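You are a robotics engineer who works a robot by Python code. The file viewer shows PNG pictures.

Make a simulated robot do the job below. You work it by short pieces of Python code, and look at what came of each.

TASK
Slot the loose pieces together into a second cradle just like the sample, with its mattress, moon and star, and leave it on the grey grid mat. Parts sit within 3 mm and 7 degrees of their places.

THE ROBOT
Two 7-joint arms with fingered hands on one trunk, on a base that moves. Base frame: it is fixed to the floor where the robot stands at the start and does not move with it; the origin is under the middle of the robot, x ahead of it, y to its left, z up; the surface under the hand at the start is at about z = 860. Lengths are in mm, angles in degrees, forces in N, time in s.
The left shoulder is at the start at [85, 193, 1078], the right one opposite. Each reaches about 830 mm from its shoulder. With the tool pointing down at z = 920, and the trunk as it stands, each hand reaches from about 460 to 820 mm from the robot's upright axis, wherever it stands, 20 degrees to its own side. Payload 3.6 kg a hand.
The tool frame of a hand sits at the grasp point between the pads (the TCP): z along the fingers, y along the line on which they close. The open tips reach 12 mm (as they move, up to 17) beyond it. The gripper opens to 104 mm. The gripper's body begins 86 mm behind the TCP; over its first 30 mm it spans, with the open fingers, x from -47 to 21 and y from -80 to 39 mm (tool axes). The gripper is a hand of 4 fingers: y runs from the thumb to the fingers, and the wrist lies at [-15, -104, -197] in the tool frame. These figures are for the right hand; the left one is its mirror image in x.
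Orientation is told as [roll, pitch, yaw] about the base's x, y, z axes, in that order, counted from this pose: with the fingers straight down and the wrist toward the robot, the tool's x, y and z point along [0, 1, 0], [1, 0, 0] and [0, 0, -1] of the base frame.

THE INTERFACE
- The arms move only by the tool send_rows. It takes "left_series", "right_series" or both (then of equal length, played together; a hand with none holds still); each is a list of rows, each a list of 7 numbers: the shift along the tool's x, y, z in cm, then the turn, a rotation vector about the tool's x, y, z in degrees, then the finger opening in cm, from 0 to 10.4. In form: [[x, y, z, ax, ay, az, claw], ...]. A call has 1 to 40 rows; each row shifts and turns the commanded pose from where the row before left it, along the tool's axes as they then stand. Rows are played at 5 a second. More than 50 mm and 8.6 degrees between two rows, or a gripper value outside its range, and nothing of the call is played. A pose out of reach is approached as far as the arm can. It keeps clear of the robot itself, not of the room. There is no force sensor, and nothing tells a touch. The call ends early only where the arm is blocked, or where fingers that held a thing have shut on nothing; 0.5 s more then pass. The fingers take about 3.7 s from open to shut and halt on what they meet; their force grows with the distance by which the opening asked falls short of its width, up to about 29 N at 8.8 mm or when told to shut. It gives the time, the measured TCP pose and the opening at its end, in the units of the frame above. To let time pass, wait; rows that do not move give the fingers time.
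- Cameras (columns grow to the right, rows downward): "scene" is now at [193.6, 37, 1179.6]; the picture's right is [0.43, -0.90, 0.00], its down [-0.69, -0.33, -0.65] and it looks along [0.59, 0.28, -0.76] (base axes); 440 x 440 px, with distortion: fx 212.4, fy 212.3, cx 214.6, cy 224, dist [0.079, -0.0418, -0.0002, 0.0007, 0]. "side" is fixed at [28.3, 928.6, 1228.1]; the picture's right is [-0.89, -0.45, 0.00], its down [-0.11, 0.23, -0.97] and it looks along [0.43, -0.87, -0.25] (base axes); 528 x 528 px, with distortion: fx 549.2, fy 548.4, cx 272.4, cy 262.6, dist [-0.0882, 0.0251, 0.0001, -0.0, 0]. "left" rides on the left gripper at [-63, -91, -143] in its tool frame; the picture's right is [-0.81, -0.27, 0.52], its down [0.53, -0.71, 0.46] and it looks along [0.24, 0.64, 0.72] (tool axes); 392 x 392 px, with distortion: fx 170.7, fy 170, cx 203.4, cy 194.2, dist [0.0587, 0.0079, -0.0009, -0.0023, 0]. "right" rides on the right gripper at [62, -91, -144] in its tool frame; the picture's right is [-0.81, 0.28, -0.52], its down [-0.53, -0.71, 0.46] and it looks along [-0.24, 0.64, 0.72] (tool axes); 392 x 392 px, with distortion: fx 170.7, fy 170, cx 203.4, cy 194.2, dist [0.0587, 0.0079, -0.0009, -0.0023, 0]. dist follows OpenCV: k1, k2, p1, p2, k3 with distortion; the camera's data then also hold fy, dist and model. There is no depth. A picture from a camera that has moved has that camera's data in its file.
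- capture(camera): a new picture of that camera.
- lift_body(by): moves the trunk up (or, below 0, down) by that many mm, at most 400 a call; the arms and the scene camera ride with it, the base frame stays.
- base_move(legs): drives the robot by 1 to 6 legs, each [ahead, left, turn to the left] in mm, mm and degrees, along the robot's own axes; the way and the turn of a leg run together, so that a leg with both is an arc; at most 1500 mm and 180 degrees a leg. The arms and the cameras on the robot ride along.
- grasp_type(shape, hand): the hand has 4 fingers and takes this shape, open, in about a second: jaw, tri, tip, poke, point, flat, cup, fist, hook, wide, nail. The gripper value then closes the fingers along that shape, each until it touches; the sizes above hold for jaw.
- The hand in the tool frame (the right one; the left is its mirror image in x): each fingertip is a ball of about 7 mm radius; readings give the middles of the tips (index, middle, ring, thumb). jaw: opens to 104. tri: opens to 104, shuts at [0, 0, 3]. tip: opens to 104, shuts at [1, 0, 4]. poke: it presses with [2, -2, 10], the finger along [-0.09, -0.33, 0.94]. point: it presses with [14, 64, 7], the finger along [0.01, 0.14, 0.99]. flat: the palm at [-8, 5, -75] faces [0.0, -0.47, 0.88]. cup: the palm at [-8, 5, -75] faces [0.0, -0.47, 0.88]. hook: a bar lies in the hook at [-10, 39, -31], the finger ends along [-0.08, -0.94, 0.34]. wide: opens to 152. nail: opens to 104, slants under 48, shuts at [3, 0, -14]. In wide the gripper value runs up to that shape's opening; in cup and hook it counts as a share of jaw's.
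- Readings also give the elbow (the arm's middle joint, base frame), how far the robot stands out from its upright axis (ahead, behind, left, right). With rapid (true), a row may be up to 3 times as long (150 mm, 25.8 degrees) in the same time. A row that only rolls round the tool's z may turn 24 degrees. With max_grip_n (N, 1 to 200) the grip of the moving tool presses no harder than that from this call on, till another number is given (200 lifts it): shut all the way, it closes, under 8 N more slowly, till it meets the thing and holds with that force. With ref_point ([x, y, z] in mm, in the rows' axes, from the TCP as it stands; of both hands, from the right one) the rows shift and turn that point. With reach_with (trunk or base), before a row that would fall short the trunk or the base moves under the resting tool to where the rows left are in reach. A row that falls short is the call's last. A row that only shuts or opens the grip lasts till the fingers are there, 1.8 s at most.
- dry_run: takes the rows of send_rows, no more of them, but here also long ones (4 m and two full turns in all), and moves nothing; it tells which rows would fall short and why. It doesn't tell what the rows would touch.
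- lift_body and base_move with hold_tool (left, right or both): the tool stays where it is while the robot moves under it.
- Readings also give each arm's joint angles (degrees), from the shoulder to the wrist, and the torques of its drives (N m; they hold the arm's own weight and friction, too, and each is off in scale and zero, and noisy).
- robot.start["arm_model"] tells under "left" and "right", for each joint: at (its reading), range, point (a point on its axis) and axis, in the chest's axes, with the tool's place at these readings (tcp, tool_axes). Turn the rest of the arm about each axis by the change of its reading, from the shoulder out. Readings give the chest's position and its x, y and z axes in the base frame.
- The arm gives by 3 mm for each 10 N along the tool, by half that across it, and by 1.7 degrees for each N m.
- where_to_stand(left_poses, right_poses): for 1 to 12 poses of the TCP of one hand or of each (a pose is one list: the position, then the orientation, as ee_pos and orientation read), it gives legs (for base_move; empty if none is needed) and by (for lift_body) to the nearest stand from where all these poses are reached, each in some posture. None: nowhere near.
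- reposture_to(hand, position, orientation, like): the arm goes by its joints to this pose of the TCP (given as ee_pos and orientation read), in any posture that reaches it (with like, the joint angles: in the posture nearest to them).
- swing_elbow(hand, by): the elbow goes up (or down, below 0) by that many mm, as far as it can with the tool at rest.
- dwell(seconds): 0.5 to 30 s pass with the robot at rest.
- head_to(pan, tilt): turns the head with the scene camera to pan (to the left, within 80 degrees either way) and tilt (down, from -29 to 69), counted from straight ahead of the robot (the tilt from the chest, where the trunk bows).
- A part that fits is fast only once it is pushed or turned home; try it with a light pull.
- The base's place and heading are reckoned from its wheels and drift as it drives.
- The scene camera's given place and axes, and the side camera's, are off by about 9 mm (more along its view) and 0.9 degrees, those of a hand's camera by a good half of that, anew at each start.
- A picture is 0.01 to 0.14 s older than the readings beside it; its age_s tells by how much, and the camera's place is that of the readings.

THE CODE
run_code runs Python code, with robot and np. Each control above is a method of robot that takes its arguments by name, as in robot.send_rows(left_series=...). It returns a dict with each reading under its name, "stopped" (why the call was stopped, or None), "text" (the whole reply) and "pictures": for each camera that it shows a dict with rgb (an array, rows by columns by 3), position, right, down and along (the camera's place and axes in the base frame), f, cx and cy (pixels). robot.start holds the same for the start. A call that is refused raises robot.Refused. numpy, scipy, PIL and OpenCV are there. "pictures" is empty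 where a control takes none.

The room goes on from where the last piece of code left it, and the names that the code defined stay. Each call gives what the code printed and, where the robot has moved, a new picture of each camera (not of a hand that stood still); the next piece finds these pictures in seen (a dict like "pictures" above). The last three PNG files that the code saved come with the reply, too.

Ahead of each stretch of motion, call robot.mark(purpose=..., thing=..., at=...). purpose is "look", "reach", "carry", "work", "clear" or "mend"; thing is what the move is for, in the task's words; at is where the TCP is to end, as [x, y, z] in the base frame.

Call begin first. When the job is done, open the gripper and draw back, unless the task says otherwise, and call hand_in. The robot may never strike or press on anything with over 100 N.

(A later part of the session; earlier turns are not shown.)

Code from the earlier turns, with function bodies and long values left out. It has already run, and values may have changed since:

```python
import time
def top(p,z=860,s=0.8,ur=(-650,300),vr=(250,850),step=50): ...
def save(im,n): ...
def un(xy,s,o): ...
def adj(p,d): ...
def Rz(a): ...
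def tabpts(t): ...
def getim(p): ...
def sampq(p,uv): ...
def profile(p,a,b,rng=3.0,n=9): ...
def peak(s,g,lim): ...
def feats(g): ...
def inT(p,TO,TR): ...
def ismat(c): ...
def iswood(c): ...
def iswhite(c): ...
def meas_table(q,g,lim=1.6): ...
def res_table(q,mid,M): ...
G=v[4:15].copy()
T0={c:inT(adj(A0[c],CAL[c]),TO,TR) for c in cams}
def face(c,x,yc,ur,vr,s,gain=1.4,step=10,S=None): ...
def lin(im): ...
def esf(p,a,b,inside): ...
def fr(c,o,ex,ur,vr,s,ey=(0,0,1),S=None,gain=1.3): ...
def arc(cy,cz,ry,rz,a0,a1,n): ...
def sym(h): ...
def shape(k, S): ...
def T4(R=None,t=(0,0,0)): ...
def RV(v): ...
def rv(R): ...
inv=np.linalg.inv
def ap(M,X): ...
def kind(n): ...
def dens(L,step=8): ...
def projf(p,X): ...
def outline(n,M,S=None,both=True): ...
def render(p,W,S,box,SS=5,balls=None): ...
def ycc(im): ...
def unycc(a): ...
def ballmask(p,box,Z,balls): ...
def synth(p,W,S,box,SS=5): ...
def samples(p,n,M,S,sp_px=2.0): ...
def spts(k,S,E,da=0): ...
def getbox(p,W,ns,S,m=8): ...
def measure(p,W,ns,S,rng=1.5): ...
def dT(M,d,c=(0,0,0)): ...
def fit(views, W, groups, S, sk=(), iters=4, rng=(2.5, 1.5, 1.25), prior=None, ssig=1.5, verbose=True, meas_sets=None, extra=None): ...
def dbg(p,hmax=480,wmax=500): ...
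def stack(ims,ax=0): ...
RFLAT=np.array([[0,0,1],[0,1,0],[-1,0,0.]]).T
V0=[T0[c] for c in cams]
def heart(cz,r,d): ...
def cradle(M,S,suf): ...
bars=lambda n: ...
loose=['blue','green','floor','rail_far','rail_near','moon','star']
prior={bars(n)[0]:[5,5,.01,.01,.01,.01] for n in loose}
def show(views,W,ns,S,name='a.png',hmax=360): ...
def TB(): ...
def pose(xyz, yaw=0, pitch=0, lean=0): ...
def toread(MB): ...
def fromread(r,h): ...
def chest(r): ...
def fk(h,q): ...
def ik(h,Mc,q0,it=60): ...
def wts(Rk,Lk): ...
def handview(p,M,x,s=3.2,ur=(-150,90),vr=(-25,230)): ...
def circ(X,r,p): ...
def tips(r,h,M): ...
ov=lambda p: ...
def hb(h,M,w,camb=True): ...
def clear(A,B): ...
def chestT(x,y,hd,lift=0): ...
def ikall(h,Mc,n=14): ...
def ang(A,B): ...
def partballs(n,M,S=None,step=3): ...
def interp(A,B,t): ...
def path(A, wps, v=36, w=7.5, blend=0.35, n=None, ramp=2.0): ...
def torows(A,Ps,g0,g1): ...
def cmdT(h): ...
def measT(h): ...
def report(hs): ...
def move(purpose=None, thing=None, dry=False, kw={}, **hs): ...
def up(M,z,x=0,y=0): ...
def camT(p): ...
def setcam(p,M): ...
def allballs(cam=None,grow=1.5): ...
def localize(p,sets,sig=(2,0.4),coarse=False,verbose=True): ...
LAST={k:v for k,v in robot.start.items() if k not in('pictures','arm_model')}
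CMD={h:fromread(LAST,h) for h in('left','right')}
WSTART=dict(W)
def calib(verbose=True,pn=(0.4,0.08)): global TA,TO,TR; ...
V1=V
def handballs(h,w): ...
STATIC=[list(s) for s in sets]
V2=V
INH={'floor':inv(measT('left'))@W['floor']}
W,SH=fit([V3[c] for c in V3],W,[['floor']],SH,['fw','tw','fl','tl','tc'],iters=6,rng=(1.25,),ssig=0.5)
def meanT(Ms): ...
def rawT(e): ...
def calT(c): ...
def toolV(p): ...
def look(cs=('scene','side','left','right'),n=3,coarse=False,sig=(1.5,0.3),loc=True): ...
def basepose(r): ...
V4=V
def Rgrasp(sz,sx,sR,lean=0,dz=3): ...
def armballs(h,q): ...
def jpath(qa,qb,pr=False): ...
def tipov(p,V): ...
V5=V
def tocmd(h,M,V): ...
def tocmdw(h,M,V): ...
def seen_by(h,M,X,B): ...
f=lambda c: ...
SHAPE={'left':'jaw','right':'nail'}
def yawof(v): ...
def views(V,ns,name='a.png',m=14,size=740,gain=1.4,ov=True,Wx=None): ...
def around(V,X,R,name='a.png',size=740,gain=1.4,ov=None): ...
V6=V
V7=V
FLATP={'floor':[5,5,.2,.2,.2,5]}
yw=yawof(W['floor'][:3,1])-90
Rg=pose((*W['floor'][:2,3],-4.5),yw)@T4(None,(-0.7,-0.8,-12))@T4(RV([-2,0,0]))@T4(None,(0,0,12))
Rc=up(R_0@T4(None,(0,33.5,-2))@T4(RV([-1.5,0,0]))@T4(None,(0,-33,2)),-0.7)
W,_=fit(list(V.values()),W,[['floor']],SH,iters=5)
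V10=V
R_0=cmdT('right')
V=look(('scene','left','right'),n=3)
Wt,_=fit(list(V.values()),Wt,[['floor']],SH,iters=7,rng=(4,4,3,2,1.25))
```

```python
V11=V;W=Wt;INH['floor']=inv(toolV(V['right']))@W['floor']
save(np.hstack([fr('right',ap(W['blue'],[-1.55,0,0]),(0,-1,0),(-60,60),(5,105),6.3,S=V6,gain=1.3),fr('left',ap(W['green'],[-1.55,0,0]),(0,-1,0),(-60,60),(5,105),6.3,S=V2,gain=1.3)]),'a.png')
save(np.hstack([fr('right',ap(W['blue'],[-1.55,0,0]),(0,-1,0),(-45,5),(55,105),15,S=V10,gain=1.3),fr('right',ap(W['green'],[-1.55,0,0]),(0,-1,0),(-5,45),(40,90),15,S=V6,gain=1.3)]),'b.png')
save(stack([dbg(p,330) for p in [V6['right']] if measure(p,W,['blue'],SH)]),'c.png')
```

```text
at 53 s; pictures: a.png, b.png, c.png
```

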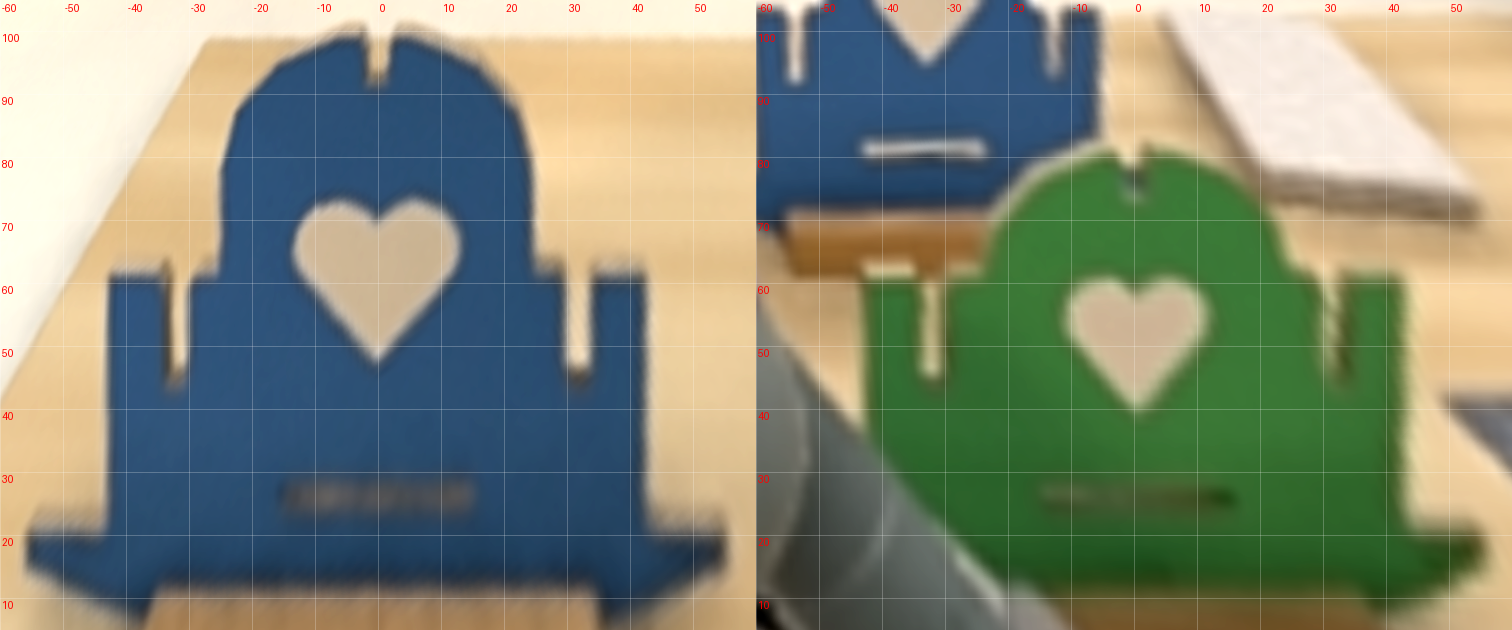

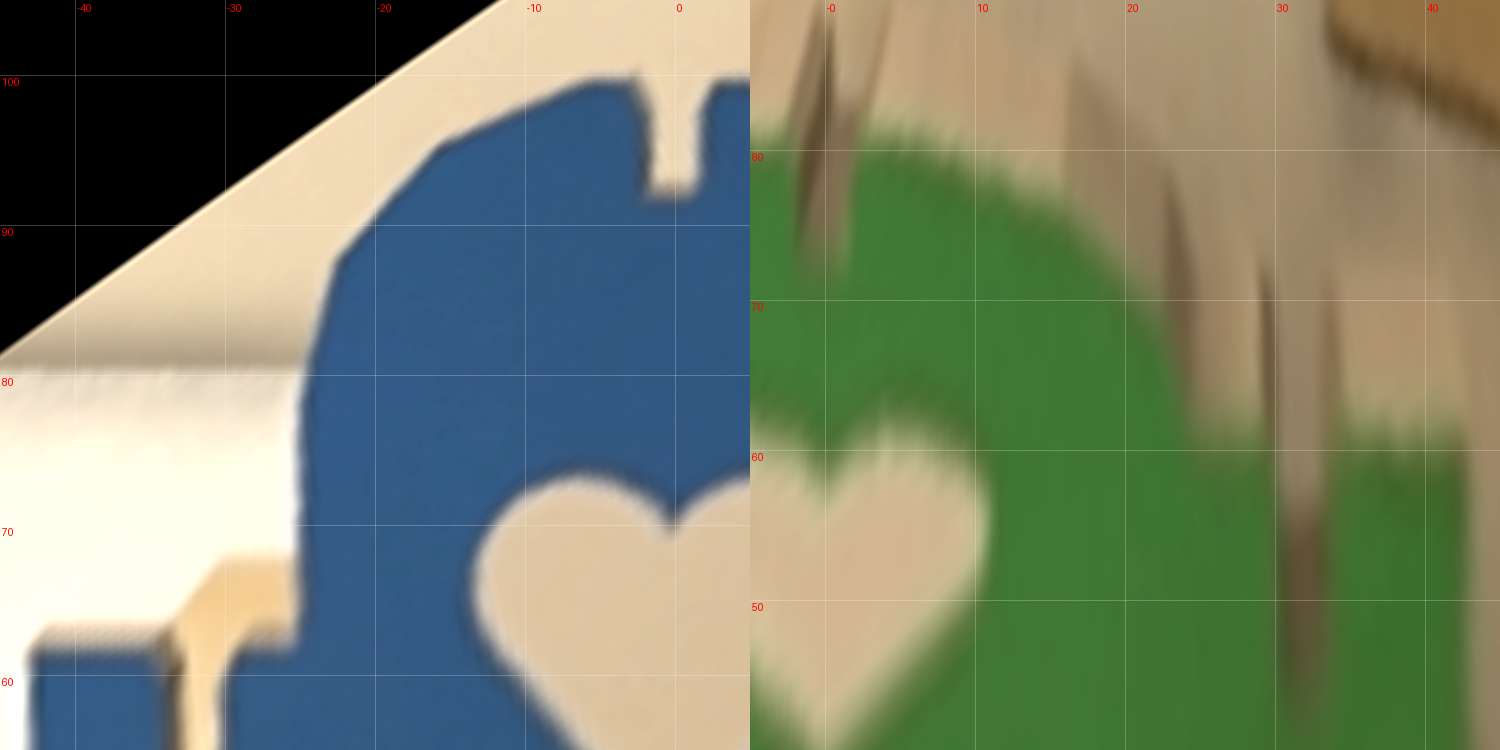

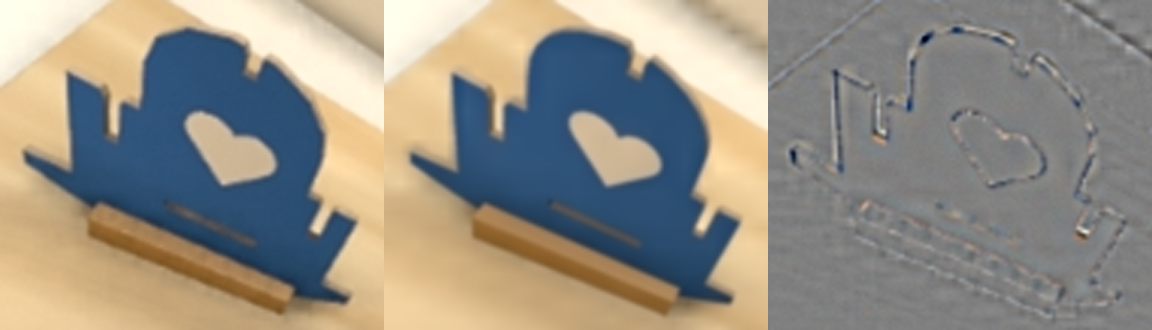

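```python
_shape0=shape
def shape_(k,S):
    if k in('blue','green'):
        H=S[k+'H']; R=S['rR']; sw=S['sw']/2; a=np.degrees(np.arcsin(S['rw']/R)); sy=S['sy']; sh=S['sh']; ch=S['ch']; aw=S['aw']
        h=arc(0,R,R,R,-90+a/17,-90+a,9)+[(S['rw'],S['rz2']),(S['ew'],S['rz2']),(S['ew'],sh),(sy+sw+ch,sh),(sy+sw,sh-2.5),(sy+sw,S['sb']),(sy-sw,S['sb']),(sy-sw,sh-2.5),(sy-sw-ch,sh),(aw,sh)]
        if k=='blue': h+=[(aw,H-S['blueA'])]
        h+=[(S[k+'y2'],H-S[k+'z2']),(S[k+'y1'],H-S[k+'z1']),(S['ay0'],H),(sw+ch,H),(sw,H-2.5),(sw,H-S['td'])]
        hw=S['hw']/2;z0=S['hz']-S['hh']/2;z1=S['hz']+S['hh']/2
        r=S[k+'hy'];c=S[k+'hc'];aa=S[k+'ha']
        he=sym([(0.01,c-S[k+'hs'])]+arc(aa,c,r,r,-42,np.degrees(np.arccos(-(aa-.02)/r)),12))
        return S['t'],[sym(h),np.array([(hw,z0),(-hw,z0),(-hw,z1),(hw,z1)])],[he]
    return _shape0(k,S)
_sc={}
def shape(k,S):
    key=(k,tuple(S.values()))
    if key not in _sc:
        if len(_sc)>3000: _sc.clear()
        _sc[key]=shape_(k,S)
    return _sc[key]
SH.update(bluey2=22.3,bluez2=12,bluey1=15.7,bluez1=4.4,greeny2=22.3,greenz2=11.5,greeny1=15.7,greenz1=4.4,ay0=6,blueA=21.5,aw=24.6,sb=43.6,ch=0.7,blueha=6.1,greenha=5.1,bluehy=7.3,greenhy=6.1,rw=55.3,blueH=99.6,greenH=81.5)
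def bundle(views,W,groups,S,sk,sets,prior,iters=4,rng=(1.5,1.25),camsig=(1.0,0.2),ssig=1.0,verbose=True):
    W0=dict(W);S0=dict(S);C0=[camT(p) for p in views];ng=6*len(groups)+len(sk);x=np.zeros(ng+6*len(views));K,a,b=feats(G);mid=(a+b)/2
    pr=np.concatenate([np.array((prior or {}).get(g[0],[10]*6),float) for g in groups]+[np.array([ssig*(5 if k=='rR' else 1) for k in sk])]+[np.repeat(p.get('camsig',camsig),3) for p in views])
    def state(x):
        Wn=dict(W0);Sn=dict(S0)
        for i,g in enumerate(groups):
            if np.any(x[6*i:6*i+6]):
                Dm=dT(W0[g[0]],x[6*i:6*i+6])@inv(W0[g[0]])
                for n in g: Wn[n]=Dm@W0[n]
        for i,k in enumerate(sk): Sn[k]=S0[k]+x[6*len(groups)+i]
        return Wn,Sn
    for it in range(iters):
        W,S=state(x);sts=[state(x+np.eye(len(x))[i]*1e-3) for i in range(ng)];R_=[];J_=[];info=[]
        for iv,p in enumerate(views):
            getim(p);Wv=dict(W);Wv.update(p.get('W',{}));m={}
            for st in sets:
                st=[n for n in st if n not in p.get('W',{})]
                if st: m.update(measure(p,Wv,st,S,rng[min(it,len(rng)-1)]))
            Mt=meas_table(p,G,1.3)
            if len(Mt) and p.get('balls') is not None:
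                d=mid[Mt[:,0].astype(int)]-p['C'];L=np.linalg.norm(d,axis=1);d/=L[:,None];B=p['balls'];v=B[:,:3]-p['C'];k=np.linalg.norm(v,axis=1)>B[:,3]+1;v=v[k];t=d@v.T
                Mt=Mt[~(((v**2).sum(1)[None]-t**2<B[k,3]**2)&(t>0)&(t<L[:,None])).any(1)]
            ns=list(m);uv=np.vstack([Mt[:,1:3]]+[m[n]['uv'] for n in ns]);nn=np.vstack([Mt[:,3:5]]+[m[n]['n'] for n in ns]);w=np.concatenate([Mt[:,5]/0.1]+[m[n]['w']*0.65 for n in ns])
            if len(w)==0: continue
            pts=lambda Wn,Sn:np.vstack([mid[Mt[:,0].astype(int)]]+[ap(Wn[n],spts(kind(n),Sn,m[n]['E'])) for n in ns])
            def rs(X,xc):
                q=dict(p);setcam(q,C0[iv]@T4(RV(xc[3:]),xc[:3]));return((projf(q,X)-uv)*nn).sum(1)*w
            xc=x[ng+6*iv:ng+6*iv+6];X0=pts(W,S);r0=rs(X0,xc);J=np.zeros((len(r0),len(x)))
            for i in range(ng): J[:,i]=(rs(pts(*sts[i]),xc)-r0)/1e-3
            for i in range(6): J[:,ng+6*iv+i]=(rs(X0,xc+np.eye(6)[i]*1e-3)-r0)/1e-3
            R_.append(r0);J_.append(J);mv=[m[n]['d'] for g in groups for n in g if n in m]
            info.append((p['cam'],len(Mt),sum(len(d) for d in mv),round(float(np.median(np.abs(np.concatenate(mv)))),2) if mv else None))
        r0=np.concatenate(R_);Jm=np.vstack(J_);dx=np.zeros(len(x))
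        for k in range(8):
            r=r0+Jm@dx;w=1/(1+(r/(3 if k<2 else 1.2))**2);H=Jm.T@(Jm*w[:,None])+np.diag(1/pr**2);dx=-np.linalg.solve(H,Jm.T@(w*r0)+x/pr**2)
        x=x+dx*(1.3 if 0<it<iters-1 else 1)
        for iv,p in enumerate(views): xc=x[ng+6*iv:ng+6*iv+6];setcam(p,C0[iv]@T4(RV(xc[3:]),xc[:3]))
    W,S=state(x);sd=np.sqrt(np.diag(inv(H)))
    if verbose:
        print('  ',info,'last %.2f'%np.abs(dx).max())
        for i,g in enumerate(groups): print('  ',g[0],'t',W[g[0]][:3,3],'rv',rv(W[g[0]]),'d',x[6*i:6*i+6],'sd',sd[6*i:6*i+6])
        if sk: print('  ',', '.join('%s %.2f(%.2f)'%(k,S[k],sd[6*len(groups)+i]) for i,k in enumerate(sk)));print(x[ng:].reshape(-1,6))
    return W,S
gone=T4(RFLAT,(0,0,-50))
for p in V0+[V1['left'],V2['left']]: p['W']={'floor':WSTART['floor']}
for p in [V4['scene'],V4['right'],V5['left']]: p['W']={'floor':gone}
V5['left']['W']={'floor':T4(RV([22.98,19.66,-10.01]),(75.3,78.8,112))}
for p in [V6['left'],V6['right'],V7['right'],V10['right']]: p['W']={'floor':T4(Rz(-9.4)@RFLAT,(93,125,1.2))}
BV=V0+[V1['left'],V2['left'],V4['scene'],V4['right'],V5['left'],V6['left'],V6['right'],V7['right'],V10['right']]
smp=[n for n in W if n.endswith('_s')]
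grp=[['blue'],['green'],['rail_far'],['rail_near'],['moon'],['star'],['matt']]+[bars(n) for n in loose]+[[n] for n in smp]
for n in loose: prior[bars(n)[0]]=[1,1,.2,.01,.01,.01];prior[n]=[1,1,.3,.5,.3,.3]
skb=['t','rR','rw','rz2','ew','sh','sy','sw','ch','sb','aw','td','hw','hz','hh','blueH','greenH','blueA','ay0','bt','bh','bl','sbl']+[k+s for k in('blue','green') for s in('y1','z1','y2','z2','hc','hy','hs','ha')]+['pl','ps','psw','pH','pH2','pH3','p1','p2','dz','dr','mt','ml','mw','stw','stR','str','stc','mR','mc','mr','miy','miz']
t=time.time();W,SH=bundle(BV,W,grp,SH,skb,STATIC,prior,iters=6);print(time.time()-t)
save(stack([dbg(p,450) for p in [V6['right'],V10['right'],V6['left']] if measure(p,W,['blue','green'],SH)]),'c.png')
```

```text
[('scene', 239, 2057, 0.07), ('side', 173, 1810, 0.07), ('left', 193, 1132, 0.07), ('right', 154, 1230, 0.07), ('left', 199, 1281, 0.07), ('left', 178, 1425, 0.07), ('scene', 231, 1980, 0.07), ('right', 227, 1070, 0.07), ('left', 124, 1484, 0.07), ('left', 118, 1092, 0.08), ('right', 70, 904, 0.07), ('right', 47, 1211, 0.07), ('right', 36, 1288, 0.06)] last 0.12
   blue t [147.83 224.92  -0.26] rv [-0.03 -0.07  0.05] d [-0.08  0.29 -0.01  0.07  0.02  0.12] sd [0.07 0.04 0.11 0.02 0.05 0.03]
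   green t [ 47.76 224.86  -0.01] rv [-0.07  0.01 -0.04] d [-0.12  0.09  0.12 -0.05  0.12  0.1 ] sd [0.04 0.05 0.11 0.05 0.04 0.03]
   rail_far t [  22.66 -221.95   -0.35] rv [0.31 0.04 0.16] d [-0.02  0.08  0.03 -0.02  0.01  0.02] sd [0.09 0.09 0.12 0.09 0.16 0.05]
   rail_near t [ -52.23 -222.06   -0.5 ] rv [ 0.32 -0.08  0.05] d [-0.05  0.06  0.02  0.02  0.07  0.  ] sd [0.1  0.11 0.15 0.13 0.17 0.06]
   moon t [ 107.85 -185.22   -0.53] rv [-0.57 -0.48 -0.01] d [-0.12 -0.02  0.08 -0.1   0.14 -0.05] sd [0.16 0.27 0.22 0.41 0.22 0.23]
   star t [ 107.63 -259.99   -0.56] rv [-0.12  0.25  0.32] d [-0.19 -0.08  0.09 -0.13  0.19  0.16] sd [0.16 0.21 0.24 0.31 0.24 0.24]
   matt t [212.13  91.05   5.04] rv [ 58.27 -75.65  58.27] d [ 0.28  0.16 -0.15 -0.   -0.   -0.01] sd [0.13 0.06 0.11 0.01 0.01 0.08]
   bar_bluen t [142.32 224.92   0.  ] rv [-0. -0.  0.] d [ 0.02  0.45  0.4  -0.   -0.    0.  ] sd [0.08 0.07 0.09 0.01 0.01 0.01]
   bar_greenn t [ 42.23 224.92  -0.05] rv [-0. -0.  0.] d [-0.07  0.16  0.35 -0.   -0.    0.  ] sd [0.04 0.1  0.08 0.01 0.01 0.01]
   bar_floorn t [-57.87 225.11   0.  ] rv [ 0. -0. -0.] d [-0.17  0.07  0.4   0.   -0.   -0.  ] sd [0.04 0.1  0.08 0.01 0.01 0.01]
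   bar_rail_farn t [  17.2  -222.09   -0.18] rv [-0. -0.  0.] d [-0.1  -0.22  0.22 -0.   -0.    0.  ] sd [0.09 0.19 0.11 0.01 0.01 0.01]
   bar_rail_nearn t [ -57.64 -222.39   -0.36] rv [ 0. -0.  0.] d [ 0.06 -0.1   0.04  0.   -0.    0.  ] sd [0.1  0.19 0.15 0.01 0.01 0.01]
   sbar_moonn t [ 102.26 -185.     -0.27] rv [-0. -0.  0.] d [-0.04  0.03  0.13 -0.   -0.    0.  ] sd [0.1  0.11 0.11 0.01 0.01 0.01]
   sbar_starn t [ 102.25 -260.07   -0.11] rv [-0.  0.  0.] d [-0.05  0.15  0.29 -0.   -0.    0.  ] sd [0.11 0.14 0.11 0.01 0.01 0.01]
   blue_s t [263.88 -59.74  -0.06] rv [-0.16  0.07 69.81] d [ 0.35 -0.13 -0.31 -0.06 -0.15 -0.21] sd [0.18 0.11 0.13 0.09 0.15 0.08]
   green_s t [ 222.71 -172.16    0.23] rv [-0.02 -0.07 69.91] d [ 0.38 -0.13  0.   -0.03 -0.18 -0.15] sd [0.16 0.15 0.13 0.14 0.14 0.11]
   floor_s t [ 243.05 -115.11   26.33] rv [-15.69 -89.06 -15.78] d [-0.14  0.55 -0.11  0.07 -0.06 -0.04] sd [0.46 0.26 0.21 0.15 0.17 0.18]
   rail_near_s t [ 213.02 -104.83   25.49] rv [  0.03   0.94 -20.21] d [ 0.01  0.12  0.01  0.05  0.25 -0.08] sd [0.1  0.08 0.09 0.11 0.22 0.07]
   rail_far_s t [ 273.82 -127.13   25.69] rv [ -0.33  -1.22 -20.16] d [ 0.26 -0.05 -0.05 -0.01 -0.07  0.12] sd [0.19 0.12 0.12 0.16 0.35 0.13]
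   moon_s t [264.53 -59.61  83.32] rv [  0.22  -0.5  -20.69] d [ 0.18 -0.17  0.12 -0.3  -0.31 -0.28] sd [0.19 0.16 0.22 0.31 0.35 0.47]
   star_s t [ 223.09 -172.39   65.36] rv [ -0.01  -0.26 -20.11] d [-0.01 -0.15  0.08 -0.27 -0.14 -0.21] sd [0.19 0.17 0.25 0.28 0.32 0.41]
   matt_s t [ 243.15 -115.83   34.23] rv [-15.7  -89.02 -15.71] d [ 0.18  0.04 -0.04  0.01 -0.01 -0.02] sd [0.22 0.17 0.18 0.14 0.19 0.16]
   t 3.13(0.01), rR 107.95(0.93), rw 55.64(0.06), rz2 20.55(0.11), ew 42.71(0.02), sh 61.35(0.11), sy 31.90(0.02), sw 3.57(0.02), ch 0.94(0.05), sb 44.00(0.13), aw 24.77(0.02), td 7.53(0.06), hw 30.70(0.21), hz 26.40(0.11), hh 3.75(0.07), blueH 99.23(0.12), greenH 81.25(0.12), blueA 21.48(0.18), ay0 5.83(0.09), bt 7.51(0.03), bh 11.38(0.05), bl 69.69(0.09), sbl 29.19(0.15), bluey1 15.85(0.09), bluez1 4.30(0.08), bluey2 22.28(0.06), bluez2 11.66(0.10), bluehc 66.15(0.11), bluehy 7.15(0.04), bluehs 18.39(0.11), blueha 6.12(0.05), greeny1 15.71(0.13), greenz1 4.32(0.09), greeny2 22.09(0.14), greenz2 11.61(0.21), greenhc 55.18(0.12), greenhy 6.03(0.03), greenhs 15.55(0.10), greenha 5.14(0.04), pl 143.39(0.09), ps 60.00(0.09), psw 3.49(0.17), pH 36.34(0.10), pH2 30.27(0.09), pH3 33.32(0.20), p1 47.46(0.42), p2 29.84(0.38), dz 15.44(0.09), dr 4.79(0.04), mt 9.70(0.15), ml 102.08(0.18), mw 50.07(0.10), stw 8.74(0.09), stR 18.49(0.14), str 10.31(0.08), stc 28.68(0.25), mR 19.77(0.08), mc 33.58(0.22), mr 15.04(0.17), miy -9.61(0.22), miz 39.76(0.26)
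[[ 0.2   0.06 -0.    0.01 -0.03  0.  ]
 [ 0.22 -0.2  -0.17 -0.01 -0.02 -0.01]
 [ 0.08 -0.17 -0.08 -0.01 -0.01  0.01]
 [-0.19  0.14 -0.23  0.02  0.03 -0.  ]
 [ 0.14  0.04 -0.08  0.   -0.02  0.  ]
 [ 0.05 -0.31 -0.84 -0.04 -0.08  0.01]
 [ 0.26 -0.   -0.19  0.   -0.04  0.01]
 [ 0.25  0.25 -0.02  0.03 -0.03  0.01]
 [ 0.15 -0.15 -0.22 -0.02 -0.04  0.01]
 [ 0.04 -0.15 -0.38 -0.02 -0.03 -0.  ]
 [ 0.08 -0.24 -0.05 -0.04 -0.05 -0.03]
 [-0.65 -0.43  0.41 -0.18  0.06 -0.21]
 [-0.09 -0.23  0.08 -0.08 -0.01 -0.05]]
46.98649191856384
at 53 s; pictures: c.png
```

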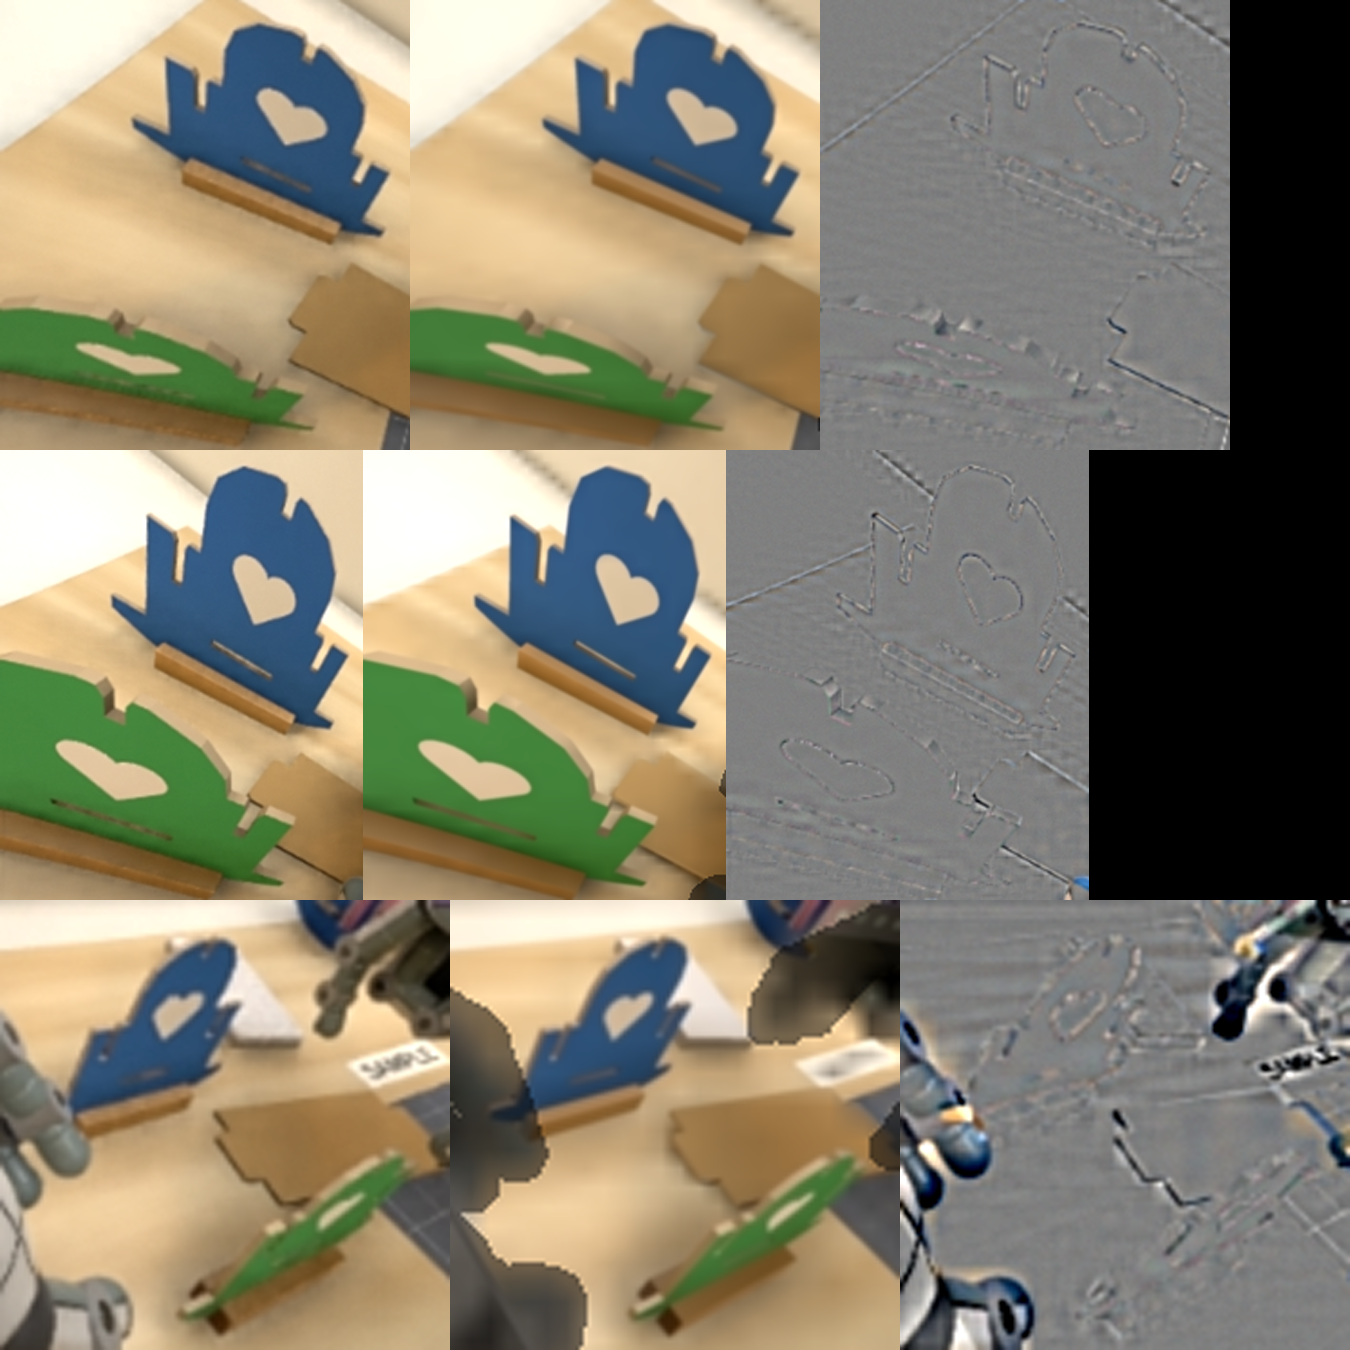

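```python
SIDE=camT(T0['side']);W['board']=T4(RFLAT,(86.8,-0.3,-3.2))
_hb0=handballs
def handballs(h,w):
    if SHAPE[h]!='nail': return _hb0(h,w)
    B=[]
    def seg(a,b,r0,r1,n):
        for t in np.linspace(0,1,n): B.append([*(np.array(a)*(1-t)+np.array(b)*t),r0+(r1-r0)*t])
    seg((14,15,-72),(10,52,-42),10,9.5,6);seg((10,52,-42),(4,46,-20),9,8.5,4);seg((4,46,-20),(0,33,-10.5),8.5,8,4)
    for x,dz in((-10,0),(-29,-4)):
        seg((x,24,-78),(x,20,-38+dz),10,10,5);seg((x,20,-38+dz),(x,-6,-44+dz),10,10,4);seg((x,-6,-44+dz),(x,-4,-58+dz),9,8,3)
    seg((4,-33,-86),(2,-47,-55),16,13,5);seg((2,-47,-55),(0,-55,-24),11,9,5);seg((0,-55,-24),(0,-33,-12),11,8.5,5)
    for x in(-28,-12,3): seg((x,12,-87),(x*0.6-5,-45,-119),19,28,7)
    seg((-15,-62,-142),(-15,-104,-197),43,52,4)
    B=np.array(B)
    if h=='left': B[:,0]*=-1
    return B
for c in('scene','left','right'): localize(V[c],STATIC)
W,_=fit(list(V.values()),W,[['floor']],SH,iters=6)
INH['floor']=inv(toolV(V['right']))@W['floor'];print(INH['floor'])
def Fpose(x,y,z,yaw=90,pitch=0,roll=0): return T4(Rz(yaw)@RV([pitch,roll,0])@RFLAT,(x,y,z))
def F2cmd(F): return tocmdw('right',F@inv(INH['floor']),V)
wp=[Fpose(88,112,14,-9),Fpose(55,80,18,15),Fpose(-25,125,22,85),Fpose(-29,224.9,27.5)]
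PR=path(cmdT('right'),[F2cmd(F) for F in wp],v=[8,18,22,20],w=7,blend=0.5)
OB3=np.vstack([partballs(n,W[n],step=4) for n in['blue','green']+bars('green')+bars('floor')+bars('blue')])
cl=[(int(clear(partballs('floor',M@INH['floor'],step=4),OB3)),int(clear(hb('right',M,52),OB3)),int(clear(hb('right',M,52),hb('left',cmdT('left'),30)))) for M in PR];print(cl)
r=move(dry=True,right=(PR,0))
```

```text
loc scene 165 681 d [ 0.14  0.02 -0.11  0.01 -0.02  0.  ] sd [0.2  0.25 0.09 0.04 0.03 0.01] med 0.24
 loc left 78 1148 d [ 0.01 -0.31 -0.06 -0.06 -0.01 -0.  ] sd [0.09 0.08 0.07 0.01 0.01 0.01] med 0.18
 loc right 42 1235 d [ 0.15 -0.26 -0.25 -0.03 -0.11 -0.04] sd [0.03 0.02 0.02 0.01 0.01 0.01] med 0.17
  views [('scene', 65, 0.11), ('left', 55, 0.09), ('right', 93, 0.08)] last step 0.06
   floor t [ 91.53 125.19   5.31] rv [ -7.52 -90.56  -5.28] d [ 0.36  0.04 -0.43 -0.05 -0.61  0.34] sd [0.21 0.14 0.22 0.23 0.27 0.25]
[[ 0.02  1.   -0.    0.76]
 [ 0.04 -0.   -1.    1.45]
 [-1.    0.02 -0.04 -2.14]
 [ 0.    0.    0.    1.  ]]
[(11, 27, 135), (13, 32, 142), (13, 41, 154), (4, 54, 173), (5, 67, 197), (11, 73, 200), (12, 72, 197), (14, 62, 191), (18, 50, 183), (28, 39, 175), (35, 30, 170), (33, 25, 166), (28, 25, 163), (24, 32, 163), (24, 42, 161), (22, 40, 157), (11, 30, 150), (9, 23, 141), (4, 20, 128), (4, 20, 114), (6, 20, 101), (6, 19, 92), (6, 18, 89)]
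DRY 23 rows: every row is in reach
right fingertips at the last pose, as now bent (base frame): [[350.0, 424.0, 909.0], [366.0, 389.0, 955.0], [383.0, 389.0, 960.0], [362.0, 359.0, 907.0]]
at 53 s; pictures: scene, side
```

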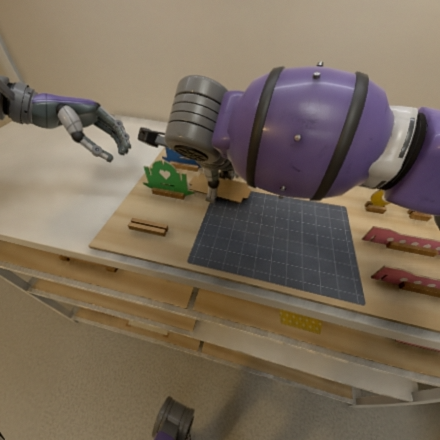

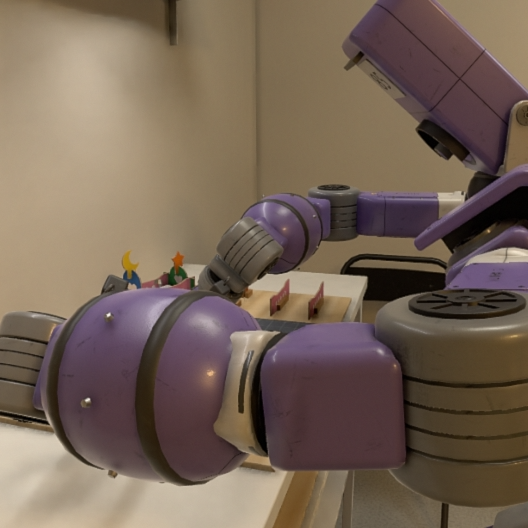

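```python
wp=[Fpose(92,98,14,-9),Fpose(58,72,18,15),Fpose(-36,125,26,85),Fpose(-35,224.9,28)]
PR=path(cmdT('right'),[F2cmd(F) for F in wp],v=[9,18,22,20],w=7,blend=0.5)
cl=[int(clear(partballs('floor',M@INH['floor'],step=4),OB3)) for M in PR];print(cl)
def track(ns,cs=('scene','left','right'),n=3,wide=True,prior=None,groups=None):
    global W,V
    V=look(cs,n=n,coarse=wide)
    W,_=fit(list(V.values()),W,groups or[[k] for k in ns],SH,iters=8 if wide else 5,rng=(4,4,3,2,1.25) if wide else(2,1.5,1.25),prior=prior)
def tabinfo(end,sgn):
    Rl=inv(W[end])@W['floor'];L=SH['fl']/2+SH['tl']
    print('tab tip corners in',end,ap(Rl,[[0,sgn*L,-13],[0,sgn*L,13]])-[0,0,SH['hz']],'shoulders',ap(Rl,[[0,sgn*SH['fl']/2,-29],[0,sgn*SH['fl']/2,29]])[:,0],'axis',np.degrees(sgn*Rl[1:3,1]))
if min(cl)>=8:
    move('carry','floor plate of the cradle',right=(PR,0));print(LAST['right_fingertips'])
    W['floor']=measT('right')@INH['floor'];track(['floor']);tabinfo('green',-1)
    I2=inv(toolV(V['right']))@W['floor'];print(I2[:3,3]-INH['floor'][:3,3],rv(I2@inv(INH['floor'])));INH['floor']=I2
    views(V,['floor','green'])
```

```text
[12, 15, 18, 17, 16, 16, 20, 19, 21, 22, 32, 40, 36, 30, 27, 27, 26, 19, 13, 12, 12, 12, 12, 12]
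rows 24 t 57.6 stopped None
right at [-31.78 223.84  27.21] meas-cmd [ 2.97 -0.35  1.56] [ 0.08 -0.1  -0.09] grip 52.4 q [121.  -2. -85.  88.  96. -56. -12.]
[[0.3, 32.9, -10.8], [-9.3, -2.3, -59.9], [-25.3, -5.3, -65.9], [-0.3, -33.6, -12.1]]
 loc scene 211 438 d [ 0.34 -0.3   0.04 -0.02 -0.01  0.01] sd [0.22 0.21 0.12 0.03 0.03 0.01] med 0.27
 loc left 75 1206 d [-0.39 -0.27 -0.03  0.02 -0.03  0.07] sd [0.1  0.1  0.11 0.02 0.01 0.02] med 0.18
   tool by sight [ 69.56 334.53  71.61] - cmd [-0.26 -0.4   1.99] [0.22 0.2  0.28]
 loc right 22 146 d [-0.49 -0.82 -0.11  0.06 -0.19  0.11] sd [0.57 0.21 0.13 0.07 0.13 0.08] med 0.26
   tool by sight [-33.27 224.2   27.18] - cmd [1.47 0.02 1.53] [ 0.06  0.12 -0.04]
  views [('scene', 80, 0.11), ('left', 180, 0.14), ('right', 116, 0.09)] last step 0.07
   floor t [-33.91 224.61  30.67] rv [ 67.8  -71.25  71.31] d [-1.43 -0.59  1.24 -0.21 -2.6   0.09] sd [0.06 0.06 0.08 0.15 0.1  0.09]
tab tip corners in green [[-14.36  12.61   7.51]
 [-14.38 -13.39   7.54]] shoulders [-24.14 -24.19] axis [-0.04  2.77]
[-0.03 -0.9  -1.31] [ 0.17 -2.81 -0.16]
at 58 s; pictures: scene, right, side, a.png
```

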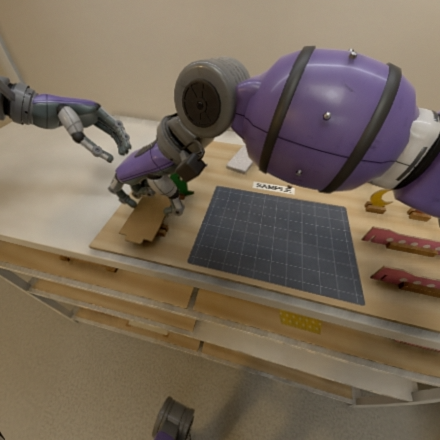

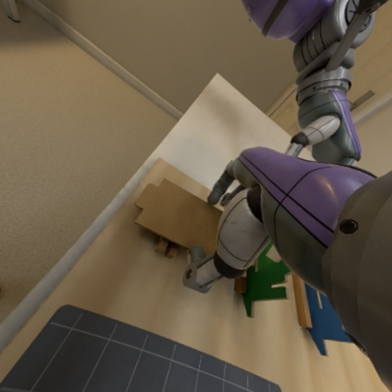

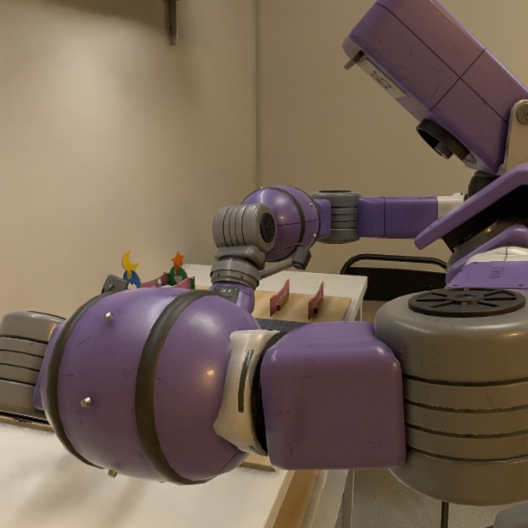

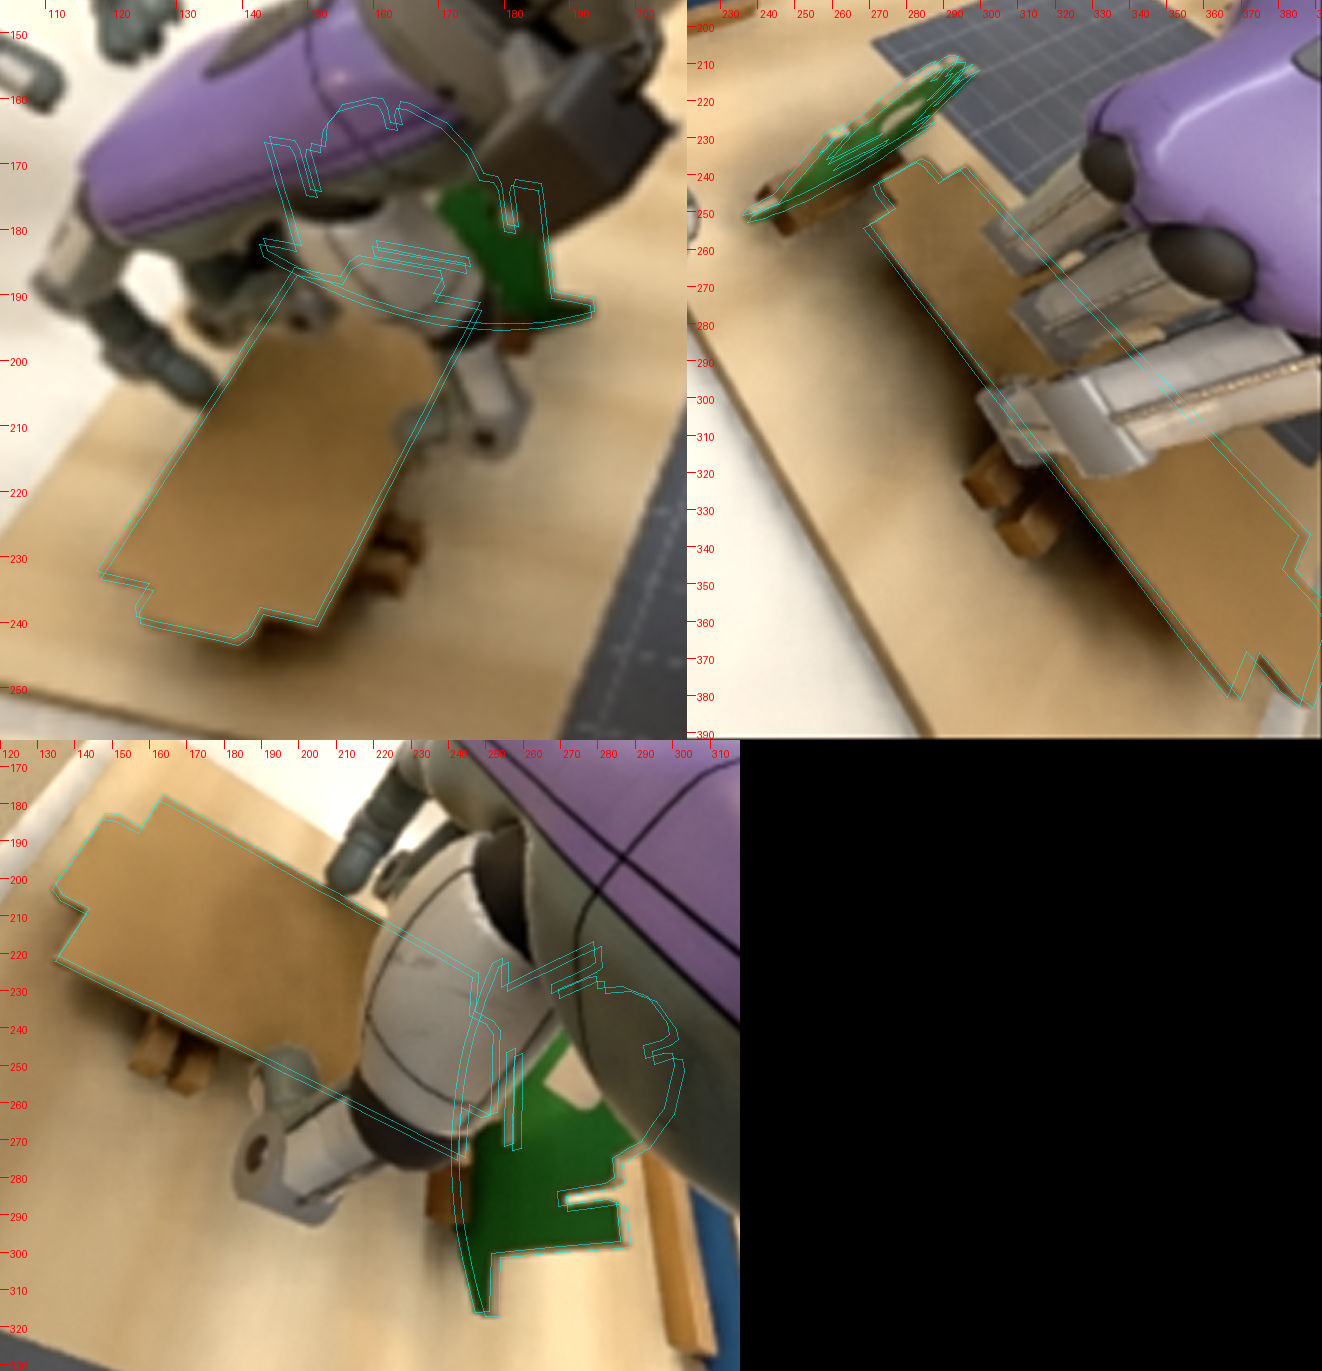

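```python
V12=V
_sh1=shape_
def shape_(k,S):
    if k=='board': return S['Bt'],[sym([(S['Bl']/2,-S['Bw']/2),(S['Bl']/2,S['Bw']/2)])],[]
    return _sh1(k,S)
SH.update(Bt=6,Bl=620,Bw=400);_sc.clear()
prior['board']=[1,1,.2,.001,.001,.02];prior['floor']=[3,3,3,3,3,3]
for p in V.values(): p['camsig']=(0.7,0.12)
W2,S2=bundle(BV[:8]+list(V.values()),W,[['board'],['floor']],SH,['Bt','Bl','Bw','fw','fl','tl','tw','tc'],STATIC+[['board'],['floor']],prior,iters=5,ssig=0.5)
Wk,Sk=W,SH;W,SH=W2,S2;tabinfo('green',-1)
show(list(V.values()),W,['floor'],SH,'a.png',450)
```

```text
[('scene', 239, 591, 0.04), ('side', 173, 581, 0.07), ('left', 193, 479, 0.06), ('right', 154, 422, 0.06), ('left', 199, 323, 0.08), ('left', 178, 335, 0.09), ('scene', 231, 530, 0.05), ('right', 227, 566, 0.07), ('scene', 211, 460, 0.05), ('left', 76, 360, 0.06), ('right', 22, 240, 0.08)] last 0.09
   board t [87.44 -0.14 -3.91] rv [ -0.03 -90.    -0.03] d [ 0.64  0.16 -0.71 -0.    0.   -0.04] sd [0.05 0.05 0.04 0.   0.   0.  ]
   floor t [-33.6  224.47  30.76] rv [ 67.85 -71.63  71.37] d [ 0.31 -0.13  0.09  0.25 -0.26 -0.01] sd [0.09 0.08 0.1  0.16 0.1  0.08]
   Bt 6.49(0.04), Bl 619.46(0.10), Bw 399.34(0.09), fw 58.73(0.10), fl 115.90(0.19), tl 9.82(0.11), tw 30.17(0.19), tc 1.87(0.25)
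[[ 0.03  0.03 -0.03  0.   -0.01  0.01]
 [ 0.16 -0.48  0.17 -0.03 -0.01  0.01]
 [-0.01 -0.06 -0.15 -0.01 -0.01 -0.  ]
 [-0.14  0.33  0.07  0.04  0.01  0.01]
 [ 0.01 -0.02 -0.08 -0.   -0.01  0.  ]
 [ 0.01 -0.03 -0.09 -0.   -0.01  0.01]
 [ 0.02  0.02 -0.11 -0.   -0.01 -0.  ]
 [ 0.16  0.45  0.28  0.05 -0.03  0.02]
 [ 0.15  0.07 -0.21  0.01 -0.03 -0.  ]
 [-0.05 -0.03 -0.09 -0.    0.    0.  ]
 [ 0.02 -0.12  0.12 -0.07  0.03 -0.01]]
tab tip corners in green [[-13.67  12.44   7.97]
 [-13.7  -13.56   7.89]] shoulders [-23.46 -23.52] axis [-0.07  3.02]
at 58 s; pictures: a.png
```

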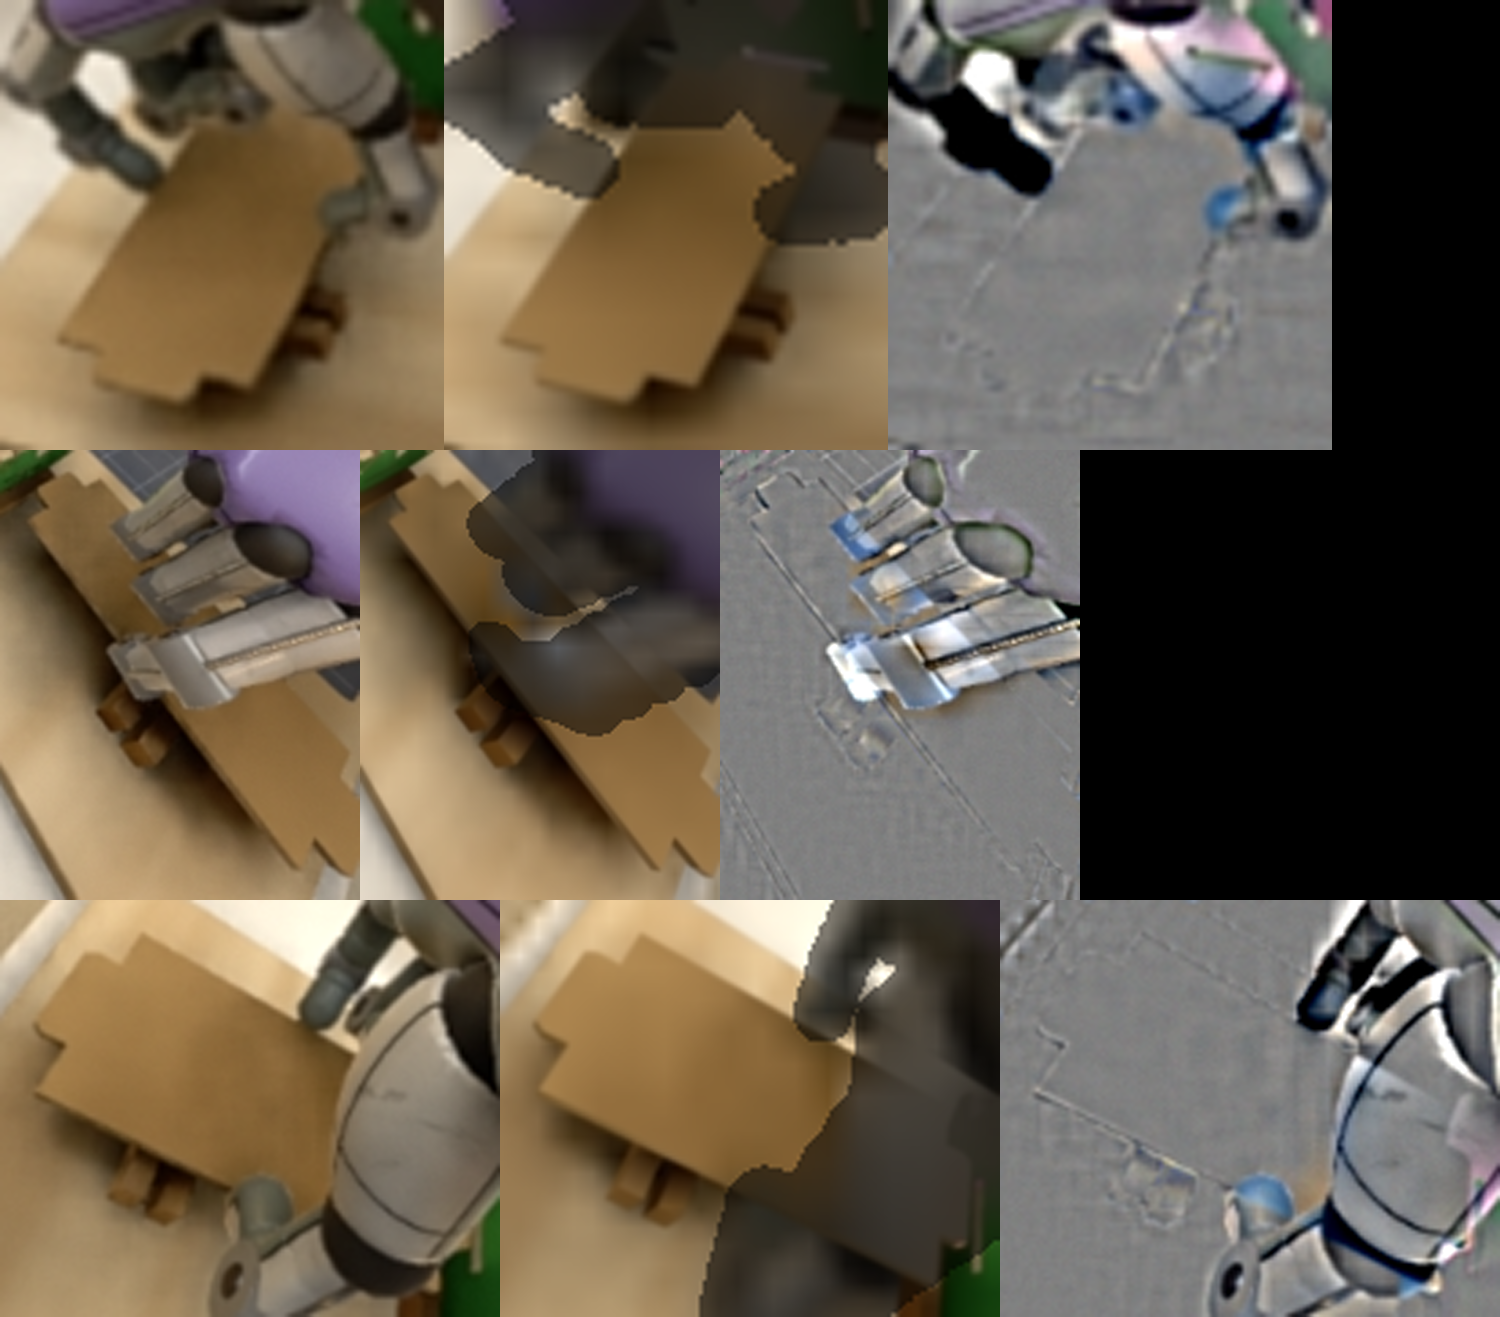

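```python
STATIC.append(['board'])
def refine(ns,iters=6,groups=None,pri=None,verbose=True):
    global W
    groups=groups or[[k] for k in ns];pr={g[0]:[3,3,3,3,3,3] for g in groups};pr.update(pri or{})
    for c,p in V.items(): p['camsig']=(0.02,0.002) if c=='side' else(0.7,0.12)
    st=[[n for n in s if n not in ns] for s in STATIC]+[list(ns)]
    W,_=bundle(list(V.values()),W,groups,SH,[],st,pr,iters=iters,rng=(1.25,),verbose=verbose)
refine(['floor'],6);tabinfo('green',-1)
def shiftcmd(h,now,goal): return goal@inv(now)@cmdT(h)
Lf=SH['fl']/2+SH['tl']
def Fgoal(gap): return T4(None,W['green'][:3,3])@Fpose(-1.55-gap-Lf,0,SH['hz'])
PR=path(cmdT('right'),[shiftcmd('right',W['floor'],Fgoal(9.5)),shiftcmd('right',W['floor'],Fgoal(4))],v=[3,2],w=1.5,blend=0.3,ramp=1)
move('carry','floor plate of the cradle',right=(PR,0))
W['floor']=Fgoal(4);track(['floor']);refine(['floor']);tabinfo('green',-1)
around({'left':V['left']},ap(W['green'],[-8,0,26]),40,size=1100,ov=lambda p:[(o,(0,255,255,100)) for n in('floor','green') for o in outline(n,W[n])])
```

```text
[('scene', 211, 80, 0.08), ('left', 76, 189, 0.08), ('right', 22, 121, 0.07)] last 0.09
   floor t [-33.64 224.11  31.19] rv [ 67.72 -72.61  71.22] d [-0.04 -0.36  0.44  0.56 -0.54 -0.35] sd [0.06 0.07 0.08 0.12 0.08 0.08]
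tab tip corners in green [[-13.67  11.62   9.16]
 [-13.85 -14.37   8.82]] shoulders [-23.35 -23.77] axis [-0.45  3.55]
rows 7 t 59.3 stopped None
right at [-25.66 223.9   21.71] meas-cmd [ 1.35 -0.97  0.78] [-0.05 -0.26 -0.13] grip 52.4 q [119.  -4. -84.  83.  99. -59. -16.]
 loc scene 205 767 d [ 0.59 -0.01 -0.21  0.01 -0.05 -0.01] sd [0.2  0.18 0.09 0.03 0.03 0.01] med 0.20
 loc left 60 1376 d [ 0.1  -0.65  0.03 -0.08 -0.17  0.01] sd [0.08 0.08 0.08 0.01 0.01 0.01] med 0.17
   tool by sight [ 69.57 334.42  71.69] - cmd [-0.25 -0.51  2.06] [0.22 0.22 0.29]
 loc right 21 245 d [ 0.29 -1.47  0.05 -0.16 -0.26  0.24] sd [0.54 0.17 0.1  0.05 0.13 0.07] med 0.18
   tool by sight [-26.71 224.36  21.95] - cmd [ 0.31 -0.5   1.03] [-0.27  0.04 -0.24]
  views [('scene', 76, 0.09), ('left', 202, 0.07), ('right', 117, 0.1)] last step 0.04
   floor t [-26.51 224.48  26.1 ] rv [ 68.86 -69.3   69.74] d [-0.95 -0.38 -0.28 -0.35 -0.38  0.02] sd [0.06 0.06 0.07 0.14 0.09 0.08]
   [('scene', 205, 76, 0.08), ('left', 60, 203, 0.06), ('right', 22, 119, 0.08)] last 0.03
   floor t [-26.53 224.43  25.94] rv [ 68.96 -69.44  69.45] d [-0.02 -0.06 -0.17  0.21  0.12 -0.15] sd [0.06 0.07 0.08 0.13 0.09 0.08]
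tab tip corners in green [[ -6.5   12.38  -0.15]
 [ -6.54 -13.62  -0.12]] shoulders [-16.29 -16.39] axis [-0.09  0.27]
at 59 s; pictures: scene, right, side, a.png
```

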